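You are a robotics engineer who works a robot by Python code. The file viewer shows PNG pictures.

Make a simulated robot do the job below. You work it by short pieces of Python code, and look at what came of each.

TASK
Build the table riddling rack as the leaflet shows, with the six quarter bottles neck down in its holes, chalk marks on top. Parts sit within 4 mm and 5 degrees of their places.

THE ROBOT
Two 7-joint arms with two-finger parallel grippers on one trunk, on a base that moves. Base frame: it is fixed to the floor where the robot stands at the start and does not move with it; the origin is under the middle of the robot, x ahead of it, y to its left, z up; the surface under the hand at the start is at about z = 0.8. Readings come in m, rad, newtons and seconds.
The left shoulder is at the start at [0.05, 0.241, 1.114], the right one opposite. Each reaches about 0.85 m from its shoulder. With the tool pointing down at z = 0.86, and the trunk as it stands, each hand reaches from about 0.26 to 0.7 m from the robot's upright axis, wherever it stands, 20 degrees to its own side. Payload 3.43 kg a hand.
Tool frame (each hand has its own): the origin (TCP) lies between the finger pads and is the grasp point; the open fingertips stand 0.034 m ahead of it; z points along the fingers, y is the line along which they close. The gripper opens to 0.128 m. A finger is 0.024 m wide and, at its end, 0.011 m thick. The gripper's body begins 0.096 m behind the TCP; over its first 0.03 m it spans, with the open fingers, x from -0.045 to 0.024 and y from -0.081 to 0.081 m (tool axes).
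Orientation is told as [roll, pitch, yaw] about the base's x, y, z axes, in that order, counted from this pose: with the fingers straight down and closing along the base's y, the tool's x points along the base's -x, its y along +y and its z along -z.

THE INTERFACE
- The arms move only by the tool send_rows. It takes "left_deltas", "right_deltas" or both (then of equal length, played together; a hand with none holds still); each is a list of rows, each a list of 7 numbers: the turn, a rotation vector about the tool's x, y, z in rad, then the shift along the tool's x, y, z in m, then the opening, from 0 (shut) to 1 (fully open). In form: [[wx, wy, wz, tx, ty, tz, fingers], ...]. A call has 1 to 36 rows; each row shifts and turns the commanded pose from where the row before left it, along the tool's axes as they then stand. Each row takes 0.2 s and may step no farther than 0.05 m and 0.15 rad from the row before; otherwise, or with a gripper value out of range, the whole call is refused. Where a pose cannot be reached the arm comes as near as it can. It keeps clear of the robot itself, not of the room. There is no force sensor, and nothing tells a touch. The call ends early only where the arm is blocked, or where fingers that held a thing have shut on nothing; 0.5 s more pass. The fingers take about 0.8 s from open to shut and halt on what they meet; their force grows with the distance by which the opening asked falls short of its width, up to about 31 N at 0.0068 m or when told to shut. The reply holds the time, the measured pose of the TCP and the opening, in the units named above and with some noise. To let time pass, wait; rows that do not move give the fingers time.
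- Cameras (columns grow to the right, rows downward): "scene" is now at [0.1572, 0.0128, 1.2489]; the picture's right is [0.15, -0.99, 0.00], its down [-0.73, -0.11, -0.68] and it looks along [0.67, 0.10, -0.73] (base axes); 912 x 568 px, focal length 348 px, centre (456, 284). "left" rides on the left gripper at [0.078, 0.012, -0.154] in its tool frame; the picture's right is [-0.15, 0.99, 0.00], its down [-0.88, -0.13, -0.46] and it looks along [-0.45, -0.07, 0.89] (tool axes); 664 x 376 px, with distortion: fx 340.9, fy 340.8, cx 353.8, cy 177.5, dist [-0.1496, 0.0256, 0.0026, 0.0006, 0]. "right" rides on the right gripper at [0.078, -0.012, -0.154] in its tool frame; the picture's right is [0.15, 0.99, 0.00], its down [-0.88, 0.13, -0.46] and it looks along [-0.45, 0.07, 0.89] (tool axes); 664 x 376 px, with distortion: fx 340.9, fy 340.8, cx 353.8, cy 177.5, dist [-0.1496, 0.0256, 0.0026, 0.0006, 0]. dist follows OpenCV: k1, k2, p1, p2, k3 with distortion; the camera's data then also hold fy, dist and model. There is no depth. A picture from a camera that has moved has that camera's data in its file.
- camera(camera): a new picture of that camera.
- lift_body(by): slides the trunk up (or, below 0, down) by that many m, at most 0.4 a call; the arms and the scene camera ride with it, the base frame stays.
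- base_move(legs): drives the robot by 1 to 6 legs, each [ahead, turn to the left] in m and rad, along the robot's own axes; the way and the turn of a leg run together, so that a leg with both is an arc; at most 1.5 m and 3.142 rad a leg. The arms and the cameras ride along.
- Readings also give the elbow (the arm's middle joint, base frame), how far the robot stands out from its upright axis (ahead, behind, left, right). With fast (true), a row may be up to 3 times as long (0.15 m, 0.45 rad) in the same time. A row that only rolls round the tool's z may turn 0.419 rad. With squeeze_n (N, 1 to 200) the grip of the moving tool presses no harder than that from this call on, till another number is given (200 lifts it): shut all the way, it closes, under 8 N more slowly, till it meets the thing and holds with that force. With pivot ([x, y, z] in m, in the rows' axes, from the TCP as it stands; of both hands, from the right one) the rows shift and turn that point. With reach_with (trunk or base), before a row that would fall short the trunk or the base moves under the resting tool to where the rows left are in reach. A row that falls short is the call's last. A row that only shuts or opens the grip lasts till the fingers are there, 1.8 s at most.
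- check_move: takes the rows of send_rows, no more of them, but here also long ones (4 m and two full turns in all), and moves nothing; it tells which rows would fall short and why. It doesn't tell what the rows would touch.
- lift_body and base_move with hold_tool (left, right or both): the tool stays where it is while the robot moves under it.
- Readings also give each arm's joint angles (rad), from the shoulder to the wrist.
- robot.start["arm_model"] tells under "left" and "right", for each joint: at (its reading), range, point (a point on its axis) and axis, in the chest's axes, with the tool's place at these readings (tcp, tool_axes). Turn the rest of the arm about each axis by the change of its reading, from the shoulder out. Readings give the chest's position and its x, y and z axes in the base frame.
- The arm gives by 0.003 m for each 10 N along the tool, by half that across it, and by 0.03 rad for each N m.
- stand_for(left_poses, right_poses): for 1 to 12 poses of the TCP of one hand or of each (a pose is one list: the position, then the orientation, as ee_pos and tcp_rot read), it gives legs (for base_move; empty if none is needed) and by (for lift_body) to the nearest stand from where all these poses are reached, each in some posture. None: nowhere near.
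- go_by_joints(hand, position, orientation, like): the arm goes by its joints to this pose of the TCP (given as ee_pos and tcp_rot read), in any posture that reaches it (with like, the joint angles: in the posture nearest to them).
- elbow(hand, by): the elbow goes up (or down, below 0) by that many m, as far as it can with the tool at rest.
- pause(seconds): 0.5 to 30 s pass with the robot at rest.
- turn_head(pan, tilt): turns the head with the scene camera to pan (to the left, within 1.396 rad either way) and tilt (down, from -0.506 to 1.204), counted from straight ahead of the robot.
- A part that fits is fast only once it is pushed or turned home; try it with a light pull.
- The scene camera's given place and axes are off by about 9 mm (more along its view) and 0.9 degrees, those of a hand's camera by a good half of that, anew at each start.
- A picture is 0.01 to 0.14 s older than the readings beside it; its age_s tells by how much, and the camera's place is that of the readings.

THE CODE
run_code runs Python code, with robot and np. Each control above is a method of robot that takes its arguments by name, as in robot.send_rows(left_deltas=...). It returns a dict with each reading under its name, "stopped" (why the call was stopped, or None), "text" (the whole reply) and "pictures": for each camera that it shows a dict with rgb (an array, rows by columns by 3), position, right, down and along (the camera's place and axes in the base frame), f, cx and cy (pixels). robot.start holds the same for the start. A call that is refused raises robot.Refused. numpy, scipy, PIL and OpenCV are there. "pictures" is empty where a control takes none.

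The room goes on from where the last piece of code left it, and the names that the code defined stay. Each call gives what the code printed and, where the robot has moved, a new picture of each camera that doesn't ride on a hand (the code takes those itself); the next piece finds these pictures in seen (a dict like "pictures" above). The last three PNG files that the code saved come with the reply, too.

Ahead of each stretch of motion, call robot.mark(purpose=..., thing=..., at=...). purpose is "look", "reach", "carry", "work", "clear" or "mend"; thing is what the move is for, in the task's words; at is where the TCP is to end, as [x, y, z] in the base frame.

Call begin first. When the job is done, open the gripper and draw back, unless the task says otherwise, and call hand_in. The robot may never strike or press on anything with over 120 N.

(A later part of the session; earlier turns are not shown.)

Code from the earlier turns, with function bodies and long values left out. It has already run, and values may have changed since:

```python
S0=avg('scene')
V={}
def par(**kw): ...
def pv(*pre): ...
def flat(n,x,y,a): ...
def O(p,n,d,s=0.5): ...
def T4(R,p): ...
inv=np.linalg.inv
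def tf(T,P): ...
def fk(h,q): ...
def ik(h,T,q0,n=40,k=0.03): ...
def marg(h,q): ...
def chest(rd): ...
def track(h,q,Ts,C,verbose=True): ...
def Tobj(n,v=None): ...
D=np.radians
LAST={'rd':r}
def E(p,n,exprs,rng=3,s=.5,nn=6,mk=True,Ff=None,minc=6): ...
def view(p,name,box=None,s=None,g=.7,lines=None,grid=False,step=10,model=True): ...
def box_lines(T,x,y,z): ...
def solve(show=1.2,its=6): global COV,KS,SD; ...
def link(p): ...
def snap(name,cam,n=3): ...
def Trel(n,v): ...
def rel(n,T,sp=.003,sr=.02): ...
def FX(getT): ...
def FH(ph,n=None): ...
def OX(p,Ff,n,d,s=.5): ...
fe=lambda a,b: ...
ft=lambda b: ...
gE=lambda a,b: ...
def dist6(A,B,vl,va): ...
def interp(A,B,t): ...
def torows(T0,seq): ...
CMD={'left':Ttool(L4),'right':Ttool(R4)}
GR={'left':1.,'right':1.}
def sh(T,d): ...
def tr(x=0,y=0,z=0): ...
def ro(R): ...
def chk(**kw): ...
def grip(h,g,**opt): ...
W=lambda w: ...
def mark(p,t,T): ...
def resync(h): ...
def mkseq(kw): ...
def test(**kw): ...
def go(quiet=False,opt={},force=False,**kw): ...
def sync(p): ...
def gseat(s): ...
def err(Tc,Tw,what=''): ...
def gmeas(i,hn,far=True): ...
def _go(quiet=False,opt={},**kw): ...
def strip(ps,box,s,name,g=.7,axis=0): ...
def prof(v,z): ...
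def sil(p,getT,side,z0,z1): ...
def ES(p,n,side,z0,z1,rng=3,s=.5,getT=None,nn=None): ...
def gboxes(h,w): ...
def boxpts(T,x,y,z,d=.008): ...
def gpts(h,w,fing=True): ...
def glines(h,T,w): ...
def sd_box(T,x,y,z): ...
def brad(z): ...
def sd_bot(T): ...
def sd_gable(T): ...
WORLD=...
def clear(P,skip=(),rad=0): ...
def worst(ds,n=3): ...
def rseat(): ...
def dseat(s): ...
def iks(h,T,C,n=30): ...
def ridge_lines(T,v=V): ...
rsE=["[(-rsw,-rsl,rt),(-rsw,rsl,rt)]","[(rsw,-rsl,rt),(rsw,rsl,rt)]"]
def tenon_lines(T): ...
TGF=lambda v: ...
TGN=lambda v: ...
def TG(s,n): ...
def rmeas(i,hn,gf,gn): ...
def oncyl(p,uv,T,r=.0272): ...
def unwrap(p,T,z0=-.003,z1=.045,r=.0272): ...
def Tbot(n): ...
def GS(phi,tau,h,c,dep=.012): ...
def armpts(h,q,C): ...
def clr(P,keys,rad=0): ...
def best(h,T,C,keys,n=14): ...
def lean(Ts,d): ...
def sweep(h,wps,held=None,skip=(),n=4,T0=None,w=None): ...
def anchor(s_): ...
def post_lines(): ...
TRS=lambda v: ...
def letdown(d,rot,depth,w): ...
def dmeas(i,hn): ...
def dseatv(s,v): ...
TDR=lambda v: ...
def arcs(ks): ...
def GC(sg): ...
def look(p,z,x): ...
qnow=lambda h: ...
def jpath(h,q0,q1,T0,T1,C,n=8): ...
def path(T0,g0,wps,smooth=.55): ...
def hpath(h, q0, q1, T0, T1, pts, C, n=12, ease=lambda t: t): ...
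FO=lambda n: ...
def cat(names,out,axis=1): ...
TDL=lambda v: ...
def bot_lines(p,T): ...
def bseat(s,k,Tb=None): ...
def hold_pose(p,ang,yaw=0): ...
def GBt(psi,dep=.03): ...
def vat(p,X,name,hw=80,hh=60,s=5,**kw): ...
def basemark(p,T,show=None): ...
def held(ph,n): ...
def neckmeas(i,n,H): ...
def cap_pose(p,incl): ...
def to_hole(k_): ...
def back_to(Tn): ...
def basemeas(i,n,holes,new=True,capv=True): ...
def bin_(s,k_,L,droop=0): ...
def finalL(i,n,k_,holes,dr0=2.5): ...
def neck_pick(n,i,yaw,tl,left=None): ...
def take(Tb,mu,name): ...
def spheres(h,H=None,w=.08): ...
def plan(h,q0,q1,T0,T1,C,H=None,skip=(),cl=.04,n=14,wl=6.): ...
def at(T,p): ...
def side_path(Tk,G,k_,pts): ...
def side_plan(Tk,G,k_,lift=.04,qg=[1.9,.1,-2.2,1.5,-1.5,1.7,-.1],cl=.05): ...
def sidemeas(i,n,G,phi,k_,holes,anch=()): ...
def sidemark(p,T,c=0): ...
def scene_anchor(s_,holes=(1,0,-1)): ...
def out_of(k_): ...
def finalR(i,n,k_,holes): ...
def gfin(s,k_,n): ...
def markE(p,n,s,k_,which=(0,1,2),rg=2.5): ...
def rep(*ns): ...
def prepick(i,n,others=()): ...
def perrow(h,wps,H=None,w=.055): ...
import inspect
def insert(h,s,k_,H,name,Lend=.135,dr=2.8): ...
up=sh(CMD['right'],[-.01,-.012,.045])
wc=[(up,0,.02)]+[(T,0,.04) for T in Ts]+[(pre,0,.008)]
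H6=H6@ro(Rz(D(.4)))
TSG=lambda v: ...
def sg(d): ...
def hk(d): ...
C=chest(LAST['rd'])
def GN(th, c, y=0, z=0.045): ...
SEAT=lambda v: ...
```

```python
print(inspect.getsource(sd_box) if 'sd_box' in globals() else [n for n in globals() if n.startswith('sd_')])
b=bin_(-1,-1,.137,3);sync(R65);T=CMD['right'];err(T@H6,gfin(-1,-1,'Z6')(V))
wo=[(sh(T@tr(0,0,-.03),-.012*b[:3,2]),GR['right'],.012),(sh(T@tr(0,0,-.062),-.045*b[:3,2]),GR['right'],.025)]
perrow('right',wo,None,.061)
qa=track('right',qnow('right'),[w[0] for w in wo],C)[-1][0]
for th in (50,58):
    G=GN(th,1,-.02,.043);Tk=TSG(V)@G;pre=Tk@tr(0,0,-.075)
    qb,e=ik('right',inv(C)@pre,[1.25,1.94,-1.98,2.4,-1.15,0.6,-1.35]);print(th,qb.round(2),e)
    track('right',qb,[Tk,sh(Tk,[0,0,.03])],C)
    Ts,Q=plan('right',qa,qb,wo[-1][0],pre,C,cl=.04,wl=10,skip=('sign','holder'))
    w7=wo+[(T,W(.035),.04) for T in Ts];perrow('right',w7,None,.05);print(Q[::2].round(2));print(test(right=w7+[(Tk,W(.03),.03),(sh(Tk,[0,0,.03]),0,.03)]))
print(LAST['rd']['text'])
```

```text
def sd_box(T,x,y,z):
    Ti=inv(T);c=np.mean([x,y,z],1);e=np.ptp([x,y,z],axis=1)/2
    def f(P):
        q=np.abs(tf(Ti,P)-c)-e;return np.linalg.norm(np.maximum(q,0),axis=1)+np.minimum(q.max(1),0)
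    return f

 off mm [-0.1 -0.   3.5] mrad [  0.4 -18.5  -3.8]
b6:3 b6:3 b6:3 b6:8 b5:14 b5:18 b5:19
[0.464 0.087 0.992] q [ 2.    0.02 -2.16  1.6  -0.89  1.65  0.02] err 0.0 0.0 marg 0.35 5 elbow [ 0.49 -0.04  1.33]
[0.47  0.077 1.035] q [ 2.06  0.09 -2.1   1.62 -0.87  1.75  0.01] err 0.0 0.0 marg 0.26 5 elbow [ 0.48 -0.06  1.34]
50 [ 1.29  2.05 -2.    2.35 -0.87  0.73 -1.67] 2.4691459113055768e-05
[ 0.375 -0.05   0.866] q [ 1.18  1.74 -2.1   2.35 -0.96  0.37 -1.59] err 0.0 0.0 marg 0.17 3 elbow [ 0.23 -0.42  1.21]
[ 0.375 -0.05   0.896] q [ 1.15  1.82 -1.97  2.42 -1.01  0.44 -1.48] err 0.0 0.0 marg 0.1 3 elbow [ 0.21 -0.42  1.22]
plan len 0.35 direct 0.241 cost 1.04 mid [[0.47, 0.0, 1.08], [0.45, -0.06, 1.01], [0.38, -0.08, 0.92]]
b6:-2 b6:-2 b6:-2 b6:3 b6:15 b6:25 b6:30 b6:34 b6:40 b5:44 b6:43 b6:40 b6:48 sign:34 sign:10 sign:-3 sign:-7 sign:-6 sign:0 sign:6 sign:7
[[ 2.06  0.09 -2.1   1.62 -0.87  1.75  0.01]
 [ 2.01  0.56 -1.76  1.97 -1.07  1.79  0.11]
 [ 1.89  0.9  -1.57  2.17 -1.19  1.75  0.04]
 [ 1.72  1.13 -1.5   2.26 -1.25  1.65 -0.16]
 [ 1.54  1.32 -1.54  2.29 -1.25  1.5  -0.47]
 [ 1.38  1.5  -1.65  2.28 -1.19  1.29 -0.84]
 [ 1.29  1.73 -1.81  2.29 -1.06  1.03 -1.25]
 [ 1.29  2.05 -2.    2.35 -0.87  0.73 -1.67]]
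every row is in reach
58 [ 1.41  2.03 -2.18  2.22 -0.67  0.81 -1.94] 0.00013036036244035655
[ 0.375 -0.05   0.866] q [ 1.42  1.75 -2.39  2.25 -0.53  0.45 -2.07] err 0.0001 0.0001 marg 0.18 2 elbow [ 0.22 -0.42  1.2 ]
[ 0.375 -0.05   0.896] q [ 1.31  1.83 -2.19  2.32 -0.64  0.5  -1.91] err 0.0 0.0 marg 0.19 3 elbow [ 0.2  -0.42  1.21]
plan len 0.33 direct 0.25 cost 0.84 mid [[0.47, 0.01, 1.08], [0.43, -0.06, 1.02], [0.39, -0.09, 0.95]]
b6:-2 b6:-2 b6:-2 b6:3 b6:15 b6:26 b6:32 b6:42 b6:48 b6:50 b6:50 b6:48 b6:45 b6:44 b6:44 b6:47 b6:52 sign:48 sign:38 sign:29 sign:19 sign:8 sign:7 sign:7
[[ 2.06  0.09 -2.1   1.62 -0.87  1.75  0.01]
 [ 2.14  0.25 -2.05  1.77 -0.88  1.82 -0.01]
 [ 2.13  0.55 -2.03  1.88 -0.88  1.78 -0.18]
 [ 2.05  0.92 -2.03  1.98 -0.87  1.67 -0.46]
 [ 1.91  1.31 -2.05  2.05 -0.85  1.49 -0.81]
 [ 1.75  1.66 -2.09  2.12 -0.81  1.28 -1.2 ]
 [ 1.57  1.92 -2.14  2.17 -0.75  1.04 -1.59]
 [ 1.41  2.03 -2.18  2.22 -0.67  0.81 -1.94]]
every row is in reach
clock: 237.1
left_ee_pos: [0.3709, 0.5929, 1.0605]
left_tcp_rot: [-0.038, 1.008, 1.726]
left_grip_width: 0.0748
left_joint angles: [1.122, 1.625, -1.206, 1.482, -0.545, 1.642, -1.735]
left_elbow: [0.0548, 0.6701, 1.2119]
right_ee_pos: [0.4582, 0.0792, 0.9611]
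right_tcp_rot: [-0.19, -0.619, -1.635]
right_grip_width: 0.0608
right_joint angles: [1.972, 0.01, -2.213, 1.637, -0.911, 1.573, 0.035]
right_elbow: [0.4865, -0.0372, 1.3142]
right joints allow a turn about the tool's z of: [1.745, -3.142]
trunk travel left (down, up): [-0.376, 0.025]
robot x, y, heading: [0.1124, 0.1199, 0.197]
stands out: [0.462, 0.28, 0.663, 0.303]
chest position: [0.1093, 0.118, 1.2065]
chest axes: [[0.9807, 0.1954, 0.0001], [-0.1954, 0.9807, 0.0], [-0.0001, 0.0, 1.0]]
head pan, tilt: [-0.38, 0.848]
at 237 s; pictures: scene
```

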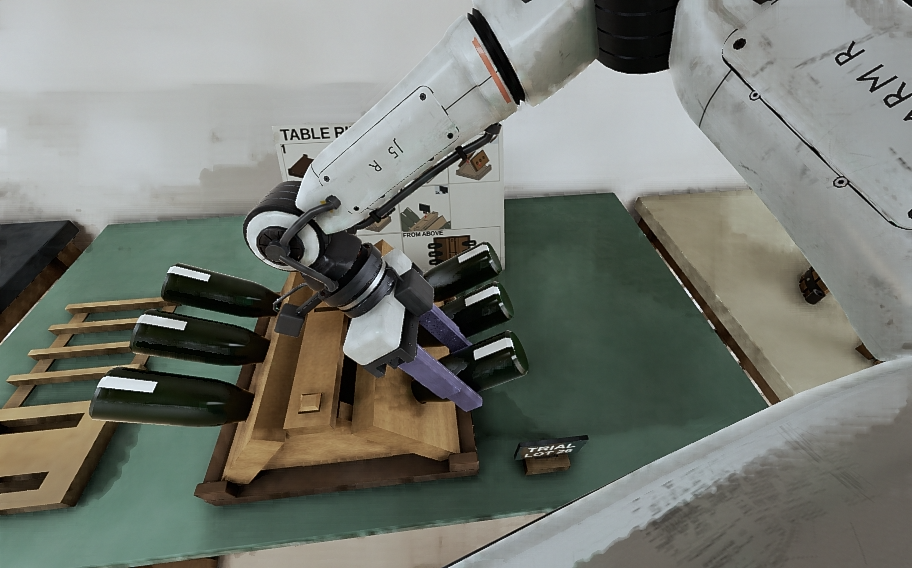

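```python
WORLD['sign']=sd_box(TSG(V),(-.003,.003),(-.045,.045),(0,.055));WORLD['holder']=sd_box(Tobj('K'),(-.018,.018),(-.03,.03),(0,.02))
G7=GN(55,1,-.02,.042);Tk=TSG(V)@G7;pre=Tk@tr(0,0,-.08)
qb,e=ik('right',inv(C)@pre,[1.36,2.03,-2.1,2.27,-.75,0.78,-1.85]);print(qb.round(2),e)
Ts,Q=plan('right',qa,qb,wo[-1][0],pre,C,cl=.045,wl=8)
w7=[(T,W(.04),.04) for T in Ts];cs=perrow('right',wo+w7,None,.05);print(test(right=wo+w7))
assert cs[6:].min()>8
mark('clear','sixth bottle',wo[-1][0]);go(right=wo)
mark('reach','sign',Tk);go(right=w7)
snap('S66','scene');snap('R66','right')
def sign_lines(T,v=None):
    v=v or V;return box_lines(T,(-v['sgt'],v['sgt']),(-v['sgw'],v['sgw']),(0,v['sgh']))
view(R66,'a.png',lines=sign_lines(TSG(V))+box_lines(Tobj('K'),(-.018,.018),(-.03,.03),(0,.02)))
```

```text
[ 1.33  2.05 -2.09  2.26 -0.72  0.78 -1.86] 2.5193918351190023e-05
plan len 0.319 direct 0.249 cost 8.7 mid [[0.43, -0.04, 1.01], [0.39, -0.05, 0.94], [0.38, -0.07, 0.89]]
b6:-2 b6:-2 b6:-2 b6:3 b6:13 b6:10 b6:2 b6:14 b6:32 b6:45 b6:52 b6:52 sign:50 sign:40 sign:32 sign:26 sign:22 sign:19 sign:16 sign:11 sign:13 sign:16 sign:20 sign:23 sign:27 sign:28
every row is in reach
Traceback (most recent call last):
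  File "code109", line 6, in <module>
    assert cs[6:].min()>8
           ^^^^^^^^^^^^^^
AssertionError
at 237 s; pictures: scene
```

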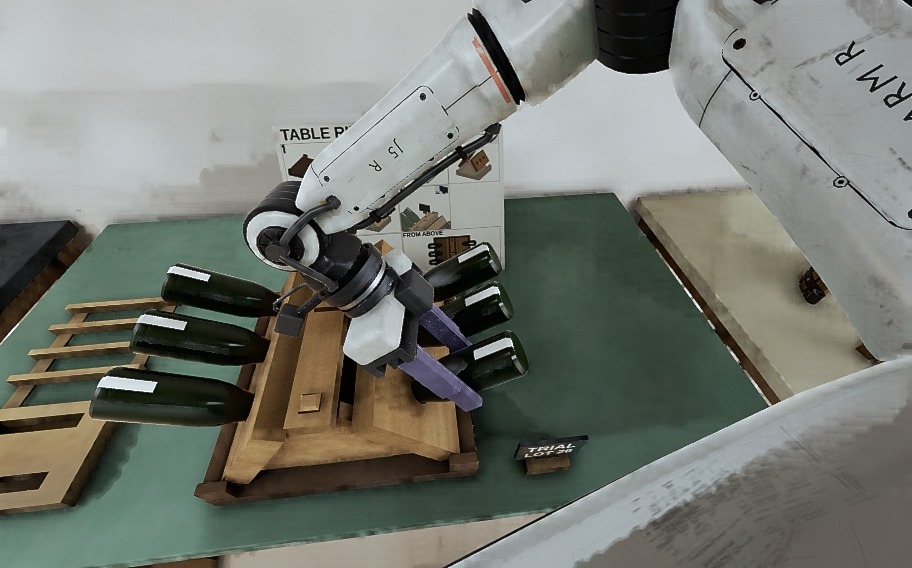

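```python
print(pre[:3,3])
Ts,Q=hpath('right',qa,qb,wo[-1][0],pre,[(.47,.045,1.068),(.464,.0,1.08),(.447,-.05,1.06),(.42,-.085,1.01),(.39,-.108,.955)],C,n=12)
w7=[(T,W(.04),.04) for T in Ts];cs=perrow('right',wo+w7,None,.045);print(test(right=wo+w7));print(Q[::2].round(2))
assert cs[6:].min()>12
mark('clear','sixth bottle',wo[-1][0]);go(right=wo)
mark('reach','sign',Tk);go(right=w7)
snap('S66','scene');snap('R66','right')
def sign_lines(T,v=None):
    v=v or V;return box_lines(T,(-v['sgt'],v['sgt']),(-v['sgw'],v['sgw']),(0,v['sgh']))
view(R66,'a.png',lines=sign_lines(TSG(V))+box_lines(Tobj('K'),(-.018,.018),(-.03,.03),(0,.02)))
```

```text
[ 0.3703 -0.1151  0.9109]
b6:-5 b6:-5 b6:-5 b6:1 b6:13 b6:21 b6:23 b6:24 b6:26 b6:28 b6:30 b6:32 b6:33 b6:36 b6:41 b6:47 b6:52 b6:56 b6:68 sign:38 sign:27 sign:27
every row is in reach
[[ 2.1   0.32 -2.03  1.74 -0.85  1.68 -0.14]
 [ 2.1   0.87 -1.94  1.95 -0.81  1.53 -0.46]
 [ 1.98  1.41 -1.9   2.11 -0.78  1.38 -0.77]
 [ 1.79  1.79 -1.91  2.21 -0.76  1.21 -1.08]
 [ 1.59  2.   -1.96  2.26 -0.74  1.04 -1.39]
 [ 1.41  2.07 -2.05  2.27 -0.73  0.87 -1.71]]
right 7 rows [0.4711, 0.0757, 1.035] w 0.0608 err mm [ 1.5 -1.3  0.3] mrad [0. 0. 3.] q [ 2.11  0.07 -2.15  1.62 -0.83  1.71 -0.03] elb [ 0.48 -0.06  1.35] chest z 1.2036
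right 18 rows [0.3698, -0.1168, 0.9117] w 0.0395 err mm [-0.5 -1.7  0.8] mrad [ 5.  3. -1.] q [ 1.86  2.27 -2.34  2.26 -1.05  1.09 -1.57] elb [ 0.08 -0.38  1.14] chest z 1.2045
a.png box (0, 0, 664, 376) scale 2.108
at 243 s; pictures: scene, a.png
```

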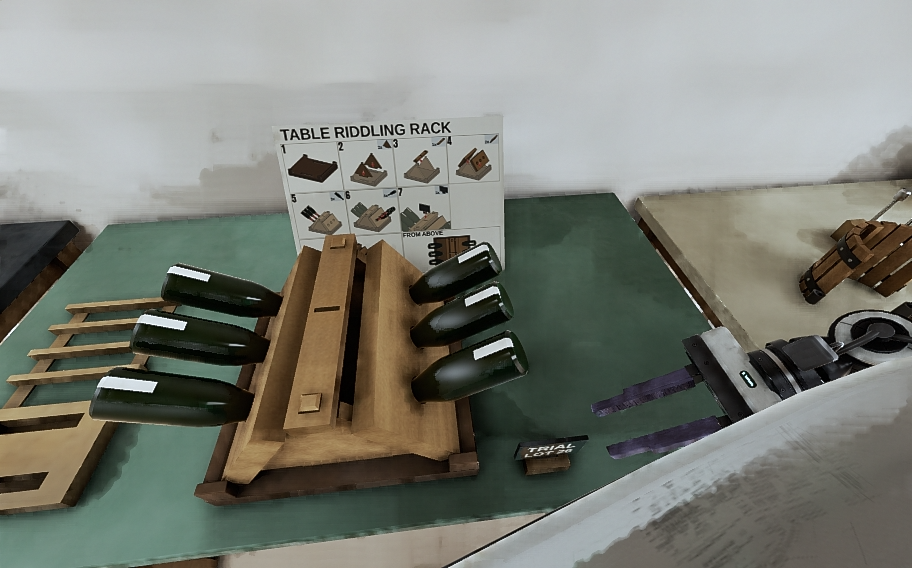

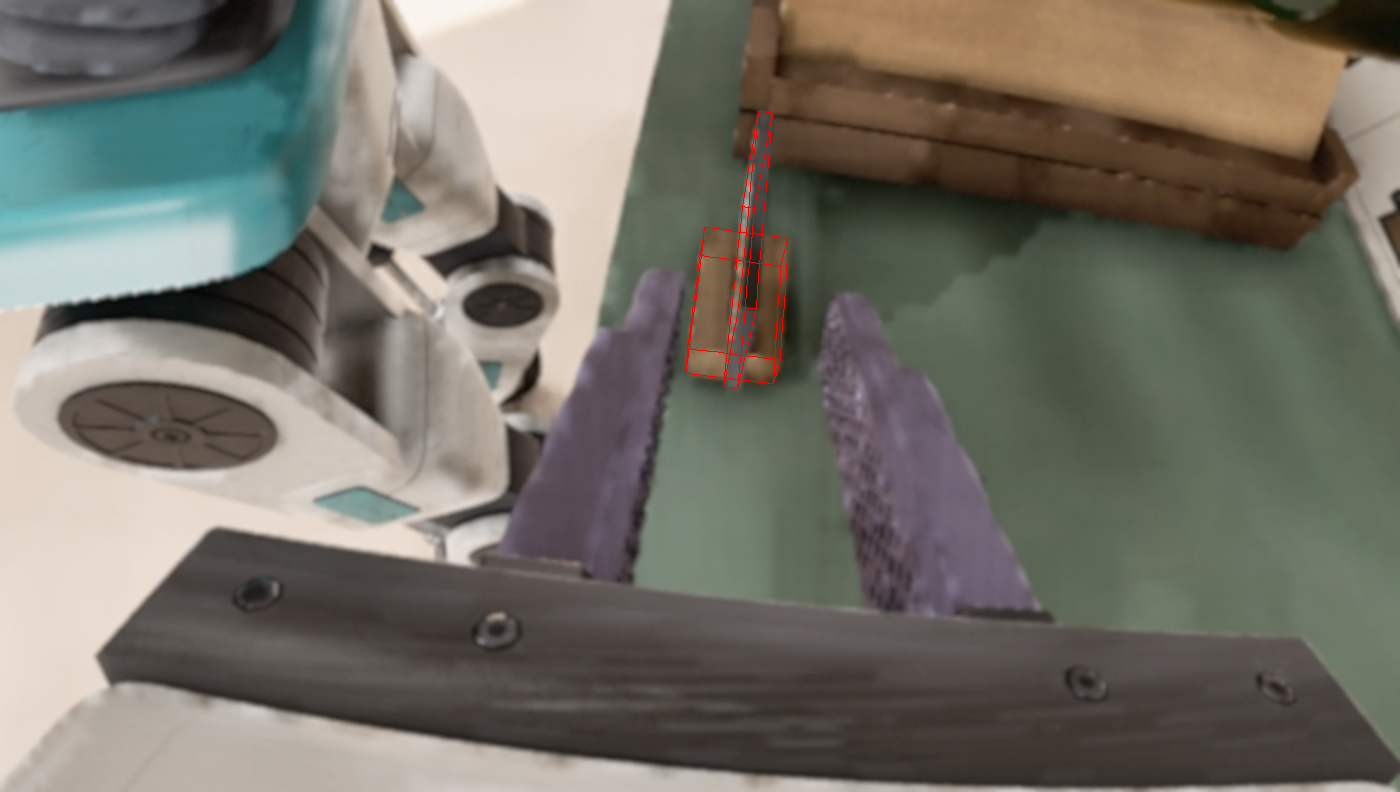

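```python
E(R66,'SG',["[(sgt,-sgw,sgh),(sgt,sgw,sgh)]","[(-sgt,-sgw,sgh),(-sgt,sgw,sgh)]"],2,.7,Ff=FX(TSG))
E(R66,'K',["[(-kx,-ky,kh),(-kx,ky,kh)]","[(-kx,ky,kh),(-.006,ky,kh)]","[(.006,-ky,0),(kx,-ky,0)]"],2.5,.7,nn=3)
E(R66,'B',["[(-bl+.03,-bw,0),(bl,-bw,0)]"],3,.8)
E(S66,'SG',["[(sgt,-sgw,sgh),(sgt,sgw,sgh)]","[(-sgt,-sgw,sgh),(-sgt,sgw,sgh)]"],2,.6,Ff=FX(TSG));scene_anchor(S66,());E(S66,'RS',rsE,1.5,.4,nn=3,Ff=FX(TRS))
solve(3,its=3);sync(R66);pv('sg');print(TSG(V).round(4));Tk=TSG(V)@G7;err(CMD['right'],Tk)
view(R66,'a.png',(300,40,420,200),lines=sign_lines(TSG(V)));view(S66,'b.png',(285,280,375,340),lines=ridge_lines(TRS(V)))
wa=[(Tk@tr(0,0,-.04),W(.03),.02),(Tk,W(.022),.012)]; print(test(right=wa+[(sh(Tk,[0,0,.03]),0,.03)]))
```

```text
rms 0.378 its 3
sgw=0.0444(0.2)  sgt=0.0028(0.1)  sgh=0.0544(0.4)
[[ 0.9969  0.0782  0.0035  0.3768]
 [-0.0782  0.9969  0.0014 -0.0299]
 [-0.0034 -0.0017  1.      0.8229]
 [ 0.      0.      0.      1.    ]]
 off mm [ -0.8   0.7 -81.6] mrad [-0.5  4.7  9.2]
a.png box (300, 40, 420, 200) scale 6.562
b.png box (285, 280, 375, 340) scale 15.556
every row is in reach
at 243 s; pictures: scene, a.png, b.png
```

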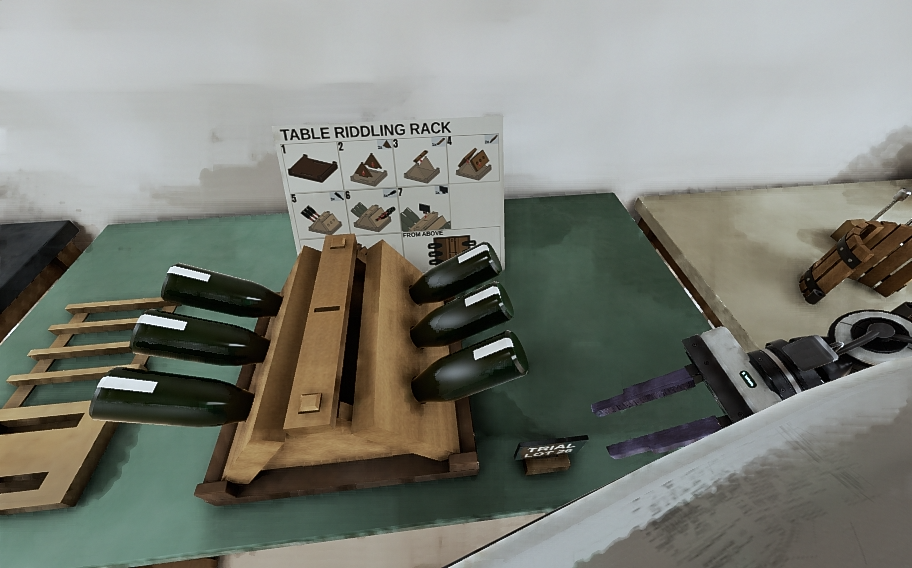

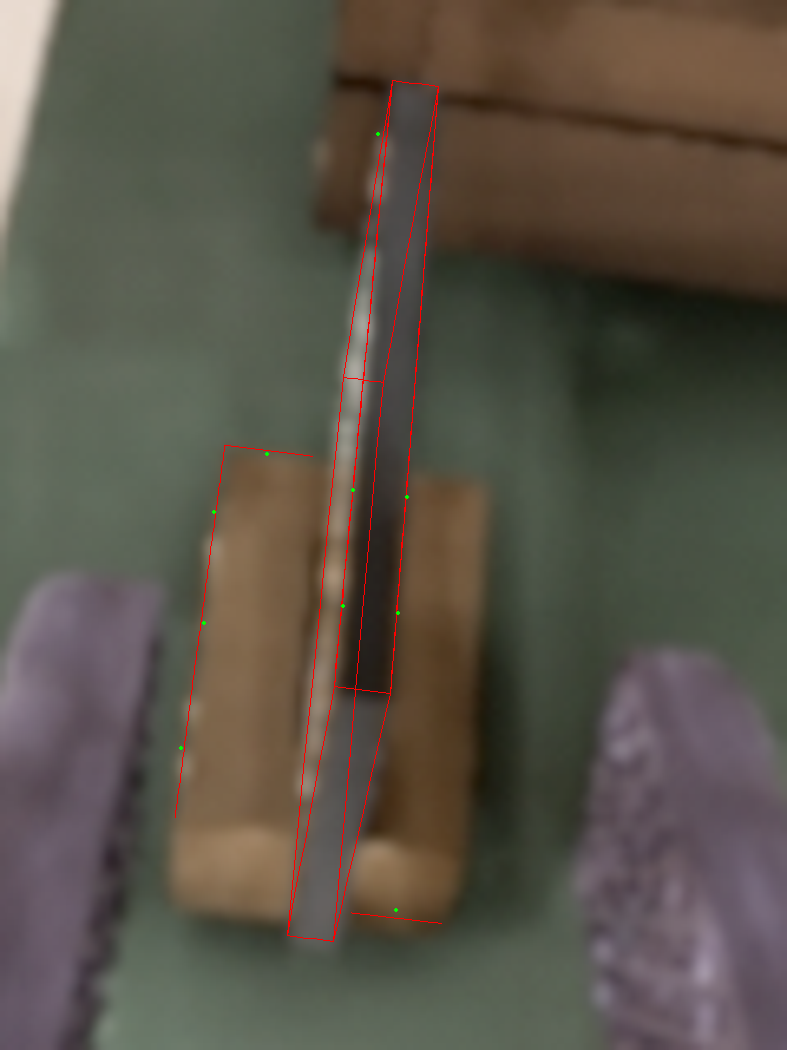

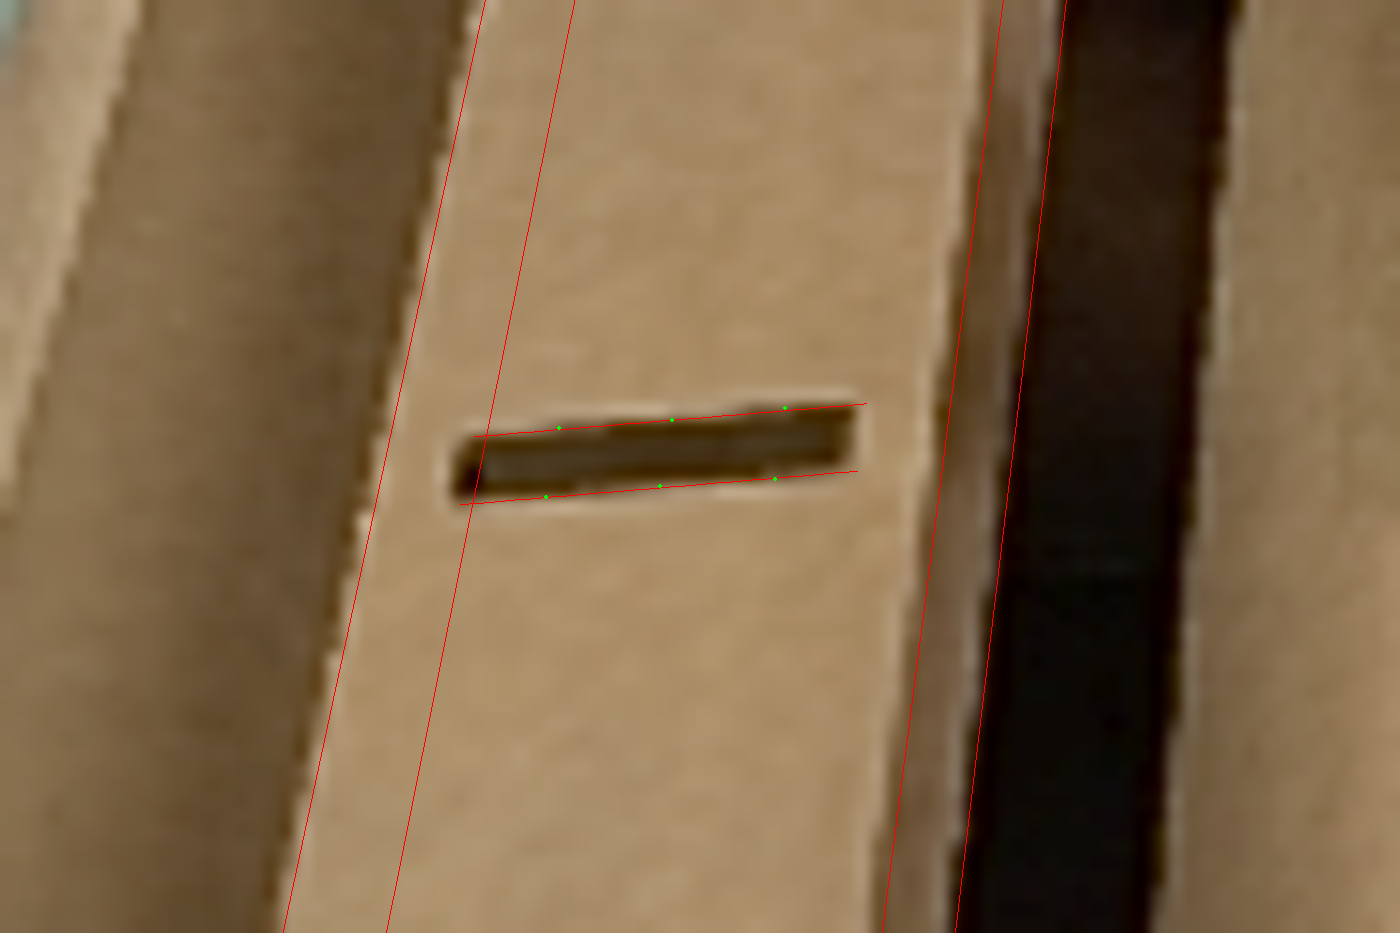

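```python
mark('reach','sign',Tk);go(right=wa);grip('right',0)
snap('S67','scene');snap('R67','right')
view(R67,'a.png',lines=sign_lines(TSG(V))+box_lines(Tobj('K'),(-.018,.018),(-.03,.03),(0,.02)));view(S67,'b.png',(490,390,640,500),lines=sign_lines(TSG(V)))
```

```text
right 8 rows [0.3749, -0.0489, 0.8653] w 0.0222 err mm [-0.4  0.9  0.4] mrad [-5. -0. -4.] q [ 1.64  1.84 -2.53  2.3  -0.9   0.48 -1.71] elb [ 0.2  -0.42  1.18] chest z 1.2039
right width 0.0057 err mm [-0.4  0.9  0.5] mrad [-5. -0. -3.]
a.png box (0, 0, 664, 376) scale 2.108
b.png box (490, 390, 640, 500) scale 9.333
at 246 s; pictures: scene, a.png, b.png
```

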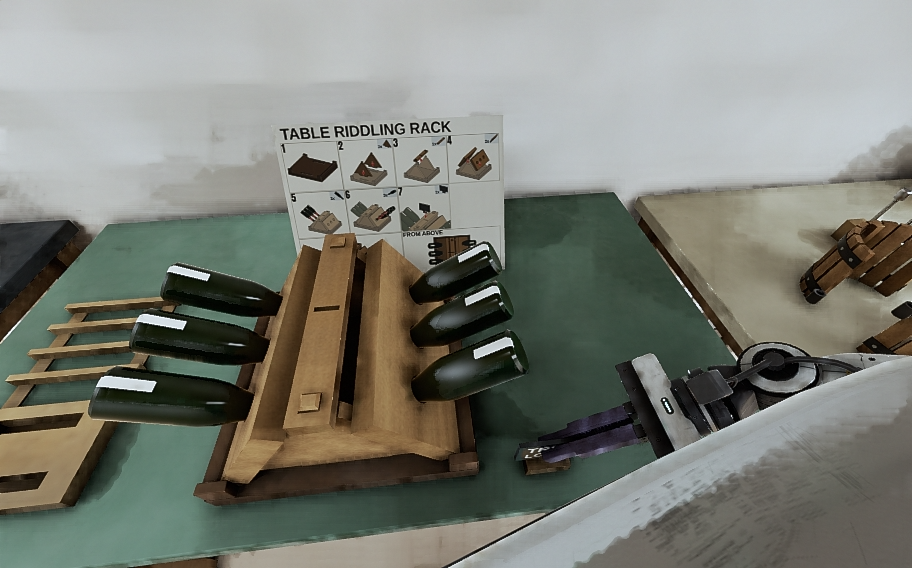

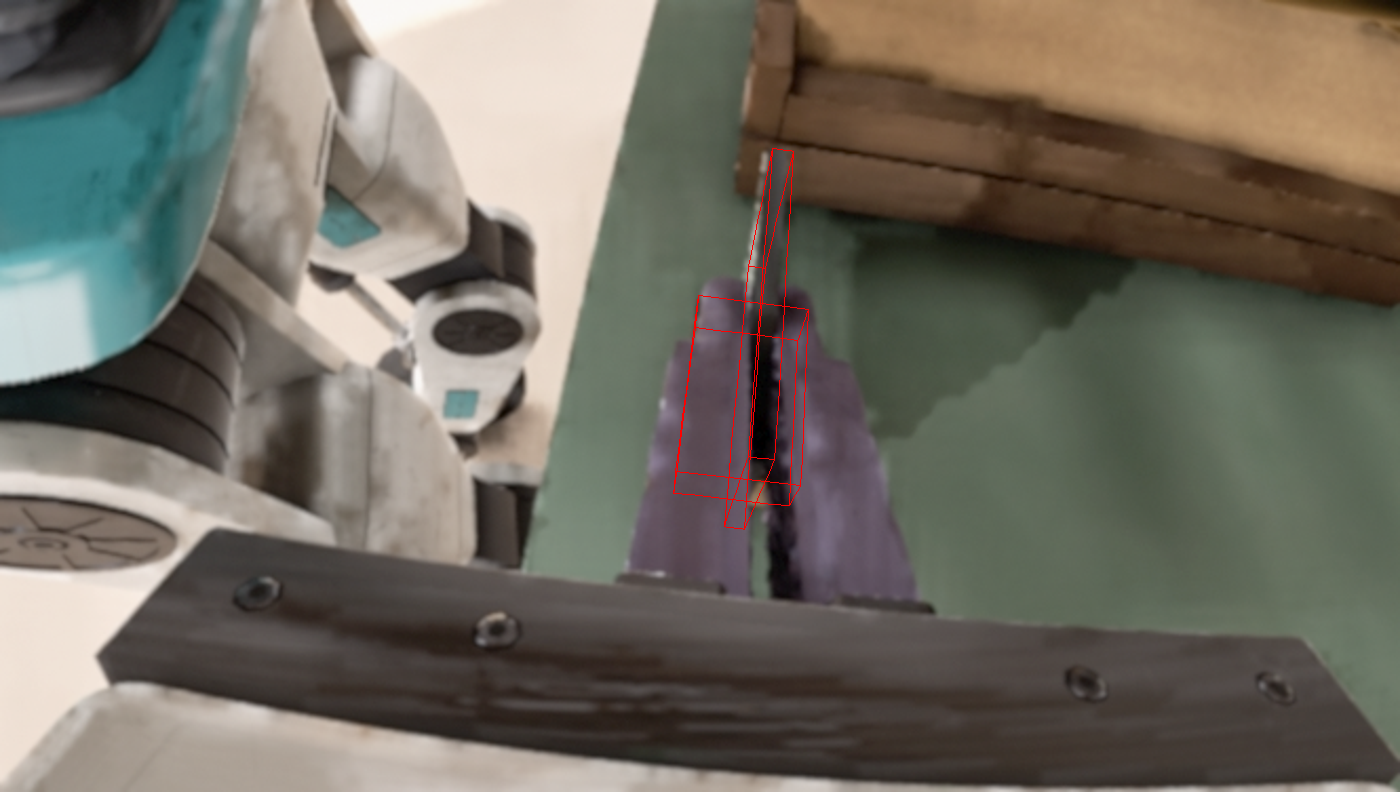

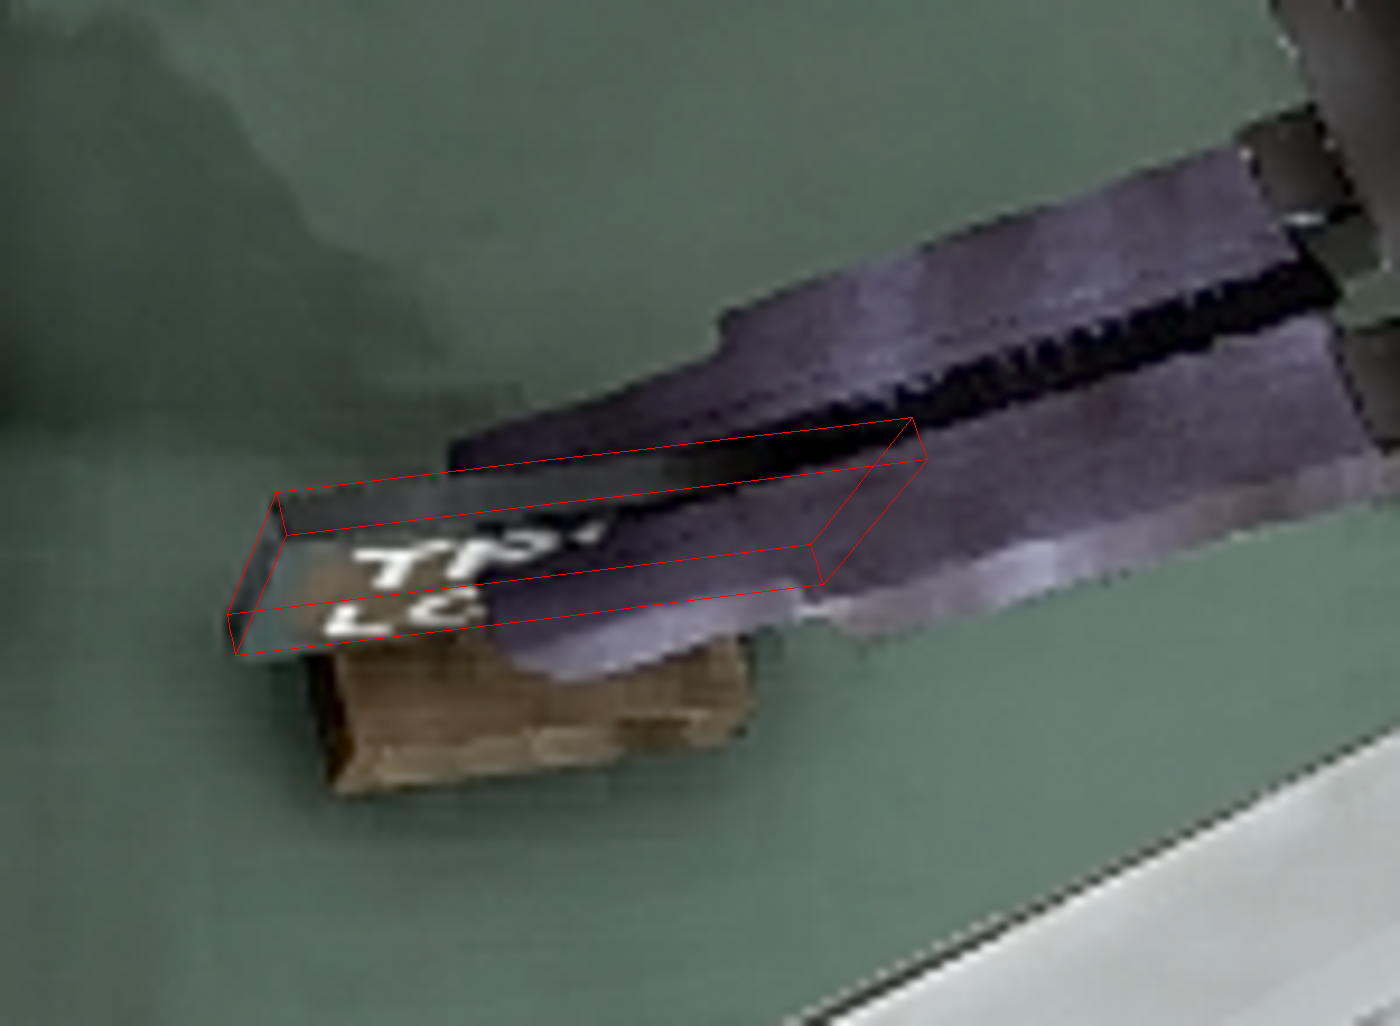

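```python
del WORLD['sign']
H7=inv(G7);SP=np.r_[boxpts((-.003,.003),(-.045,.045),(0,.055)),boxpts((-.003,.003),(-.015,.015),(-.018,0))]
C=chest(LAST['rd']);T0=CMD['right'];up=sh(T0,[0,0,.03])
hov=SEAT(V)@tr(0,-.035,.04)@G7;print(hov[:3,3])
def mv(p,t): T=interp(T0,hov,t);T[:3,3]=p;return T
wc=[(mv(p,t),0,.04) for p,t in [((.395,-.075,.93),.1),((.43,-.098,1.0),.25),((.46,-.08,1.08),.4),((.49,-.01,1.115),.6),((.52,.08,1.115),.8),((.538,.15,1.1),.95)]]+[(hov,0,.025)]
w=[(up,0,.008)]+wc
sweep('right',w,tf(H7,SP),skip=('holder','table'),w=.006);print(test(right=w));_=track('right',qnow('right'),[x[0] for x in w],C)
mark('carry','sign',SEAT(V)@G7);go(right=w[:1])
snap('S68','scene');view(S68,'b.png',(490,390,640,500),lines=sign_lines(CMD['right']@H7))
```

```text
Traceback (most recent call last):
  File "code113", line 2, in <module>
    H7=inv(G7);SP=np.r_[boxpts((-.003,.003),(-.045,.045),(0,.055)),boxpts((-.003,.003),(-.015,.015),(-.018,0))]
                        ~~~~~~^^^^^^^^^^^^^^^^^^^^^^^^^^^^^^^^^^^^
TypeError: boxpts() missing 1 required positional argument: 'z'
at 246 s; pictures: none, as the robot has not moved
```

```python
I4=np.eye(4);H7=inv(G7);SP=np.r_[boxpts(I4,(-.003,.003),(-.045,.045),(0,.055)),boxpts(I4,(-.003,.003),(-.015,.015),(-.018,0))]
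C=chest(LAST['rd']);T0=CMD['right'];up=sh(T0,[0,0,.03])
hov=SEAT(V)@tr(0,-.035,.04)@G7;print(hov[:3,3])
def mv(p,t): T=interp(T0,hov,t);T[:3,3]=p;return T
wc=[(mv(p,t),0,.04) for p,t in [((.395,-.075,.93),.1),((.43,-.098,1.0),.25),((.46,-.08,1.08),.4),((.49,-.01,1.115),.6),((.52,.08,1.115),.8),((.538,.15,1.1),.95)]]+[(hov,0,.025)]
w=[(up,0,.008)]+wc
sweep('right',w,tf(H7,SP),skip=('holder','table'),w=.006);print(test(right=w));_=track('right',qnow('right'),[x[0] for x in w],C)
mark('carry','sign',SEAT(V)@G7);go(right=w[:1])
snap('S68','scene');view(S68,'b.png',(490,390,640,500),lines=sign_lines(CMD['right']@H7))
```

```text
[0.5435 0.1725 1.0766]
hand [('ridge', 55), ('b6', 56), ('DR', 71), ('b5', 76)]
held [('ridge', 23), ('b6', 28), ('DR', 37), ('railR', 49)]
every row is in reach
[ 0.375 -0.05   0.895] q [ 1.52  1.9  -2.32  2.36 -0.93  0.56 -1.62] err 0.0 0.0 marg 0.15 3 elbow [ 0.18 -0.42  1.19]
[ 0.395 -0.075  0.93 ] q [ 1.46  1.97 -2.08  2.34 -0.85  0.73 -1.59] err 0.0 0.0 marg 0.17 3 elbow [ 0.16 -0.42  1.21]
[ 0.43  -0.098  1.   ] q [ 1.46  2.   -1.76  2.3  -0.74  0.95 -1.44] err 0.0 0.0 marg 0.22 3 elbow [ 0.15 -0.41  1.21]
[ 0.46 -0.08  1.08] q [ 1.49  1.91 -1.47  2.28 -0.68  1.06 -1.15] err 0.0 0.0 marg 0.23 3 elbow [ 0.18 -0.42  1.21]
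[ 0.49  -0.01   1.115] q [ 1.49  1.64 -1.32  2.28 -0.81  0.96 -0.81] err 0.0 0.0 marg 0.23 3 elbow [ 0.26 -0.41  1.21]
[0.52  0.08  1.115] q [ 1.5   1.29 -1.31  2.23 -1.09  0.84 -0.47] err 0.0 0.0 marg 0.28 3 elbow [ 0.37 -0.37  1.2 ]
[0.538 0.15  1.1  ] q [ 1.5   1.03 -1.38  2.15 -1.31  0.76 -0.26] err 0.0 0.0 marg 0.37 3 elbow [ 0.43 -0.32  1.2 ]
[0.544 0.172 1.077] q [ 1.47  0.96 -1.42  2.11 -1.41  0.71 -0.22] err 0.0 0.0 marg 0.4 3 elbow [ 0.44 -0.31  1.19]
right 6 rows [0.3739, -0.048, 0.8953] w 0.0057 err mm [-1.4  1.8  0.4] mrad [-5. -0. -3.] q [ 1.41  1.87 -2.24  2.37 -0.89  0.51 -1.66] elb [ 0.19 -0.42  1.2 ] chest z 1.2042
b.png box (490, 390, 640, 500) scale 9.333
at 247 s; pictures: scene, b.png
```

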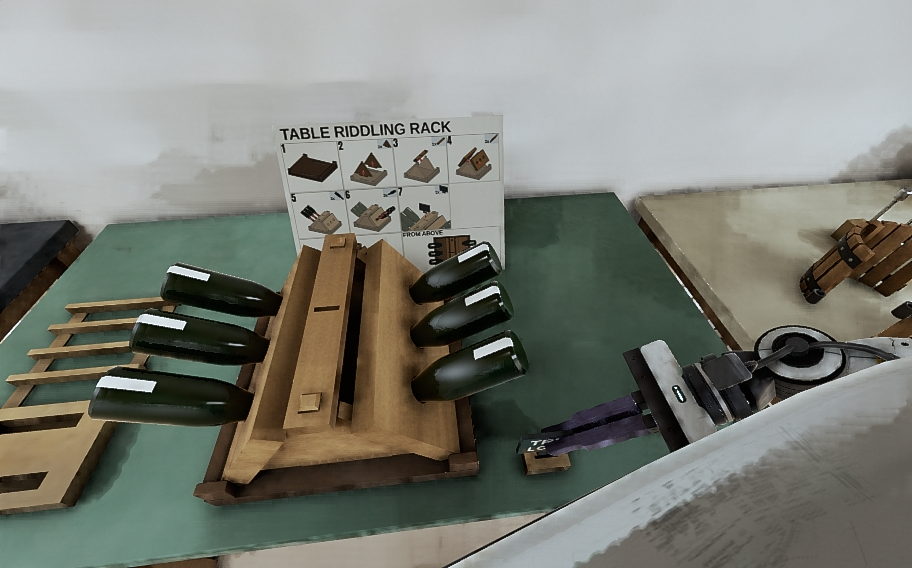

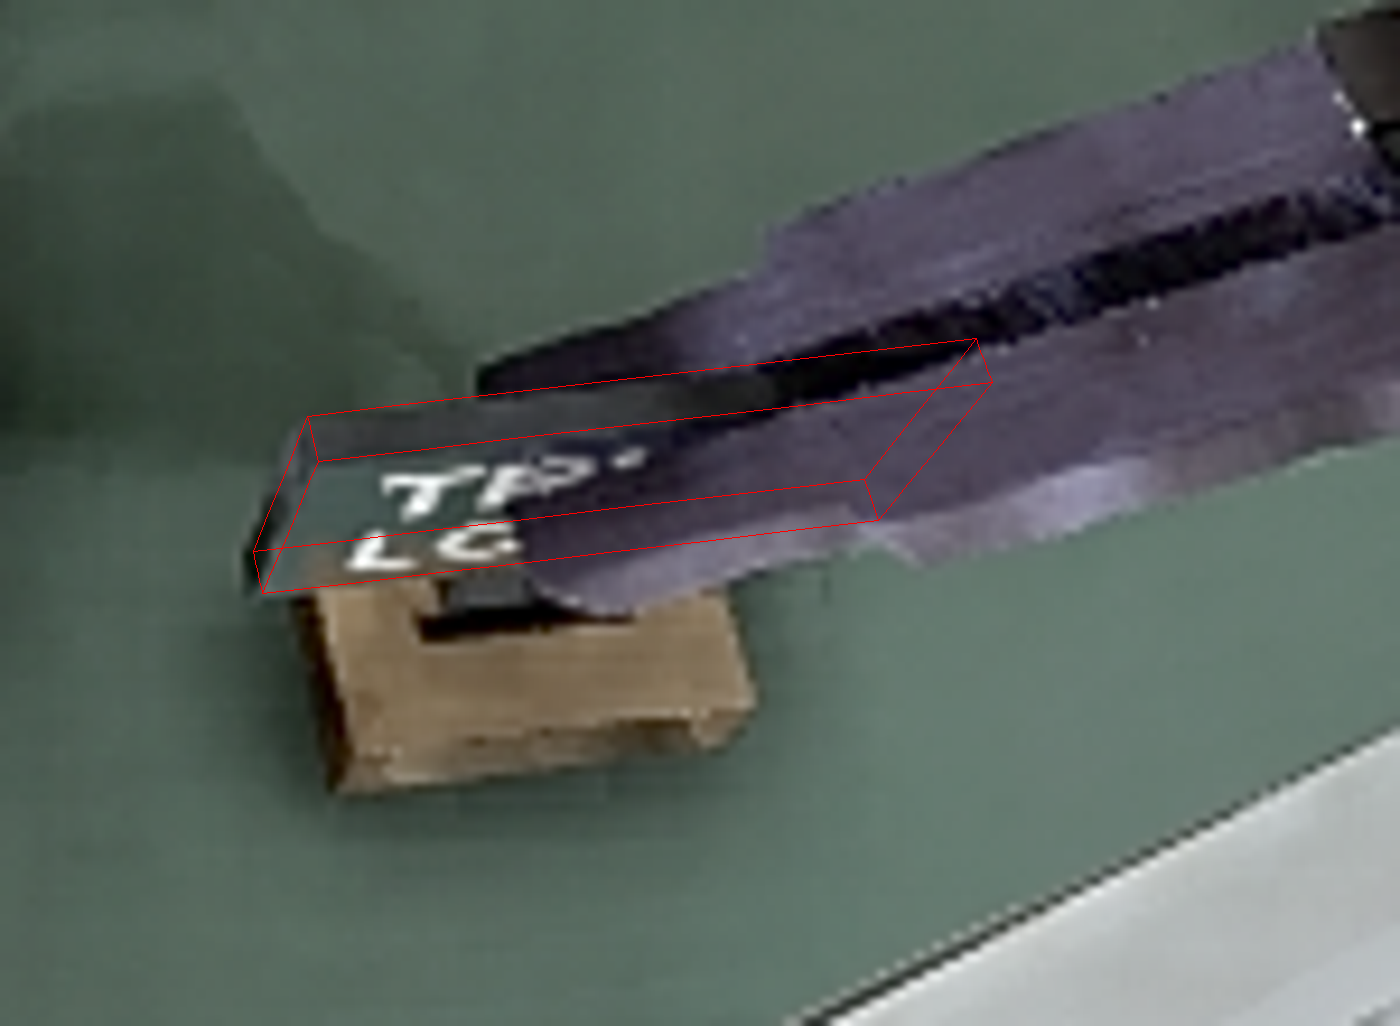

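```python
mid=SEAT(V)@tr(-.012,-.09,.062)@G7;print(mid[:3,3])
wc=[(mv(p,t),0,.04) for p,t in [((.39,-.078,.93),.15),((.425,-.103,1.0),.35),((.457,-.085,1.08),.55),((.49,-.015,1.115),.75),((.513,.06,1.113),.9)]]+[(mid,0,.035)]
sweep('right',wc,tf(H7,SP),skip=('holder','table'),w=.006)
go(right=wc)
snap('S69','scene');snap('R69','right')
def tab_lines(T,l=.016): return box_lines(T,(-.003,.003),(-.015,.015),(-l,0))
def slot_lines(T): return box_lines(T,(-V['rsw'],V['rsw']),(-V['rsl'],V['rsl']),(0,1e-5))[:1]
view(R69,'a.png',lines=ridge_lines(TRS(V))+slot_lines(SEAT(V)));view(S69,'b.png',(290,220,470,340),model=False,grid=True)
```

```text
[0.5273 0.1186 1.0987]
hand [('b6', 61), ('b5', 76), ('railR', 91), ('DR', 94)]
held [('b6', 34), ('b5', 50), ('railR', 55), ('DR', 60)]
right 14 rows [0.5254, 0.1213, 1.0986] w 0.0057 err mm [-1.9  2.7 -0.1] mrad [-5. -3. -1.] q [ 1.58  1.15 -1.46  2.22 -1.23  0.73 -0.33] elb [ 0.4  -0.35  1.21] chest z 1.2041
a.png box (0, 0, 664, 376) scale 2.108
b.png box (290, 220, 470, 340) scale 7.778
at 251 s; pictures: scene, a.png, b.png
```

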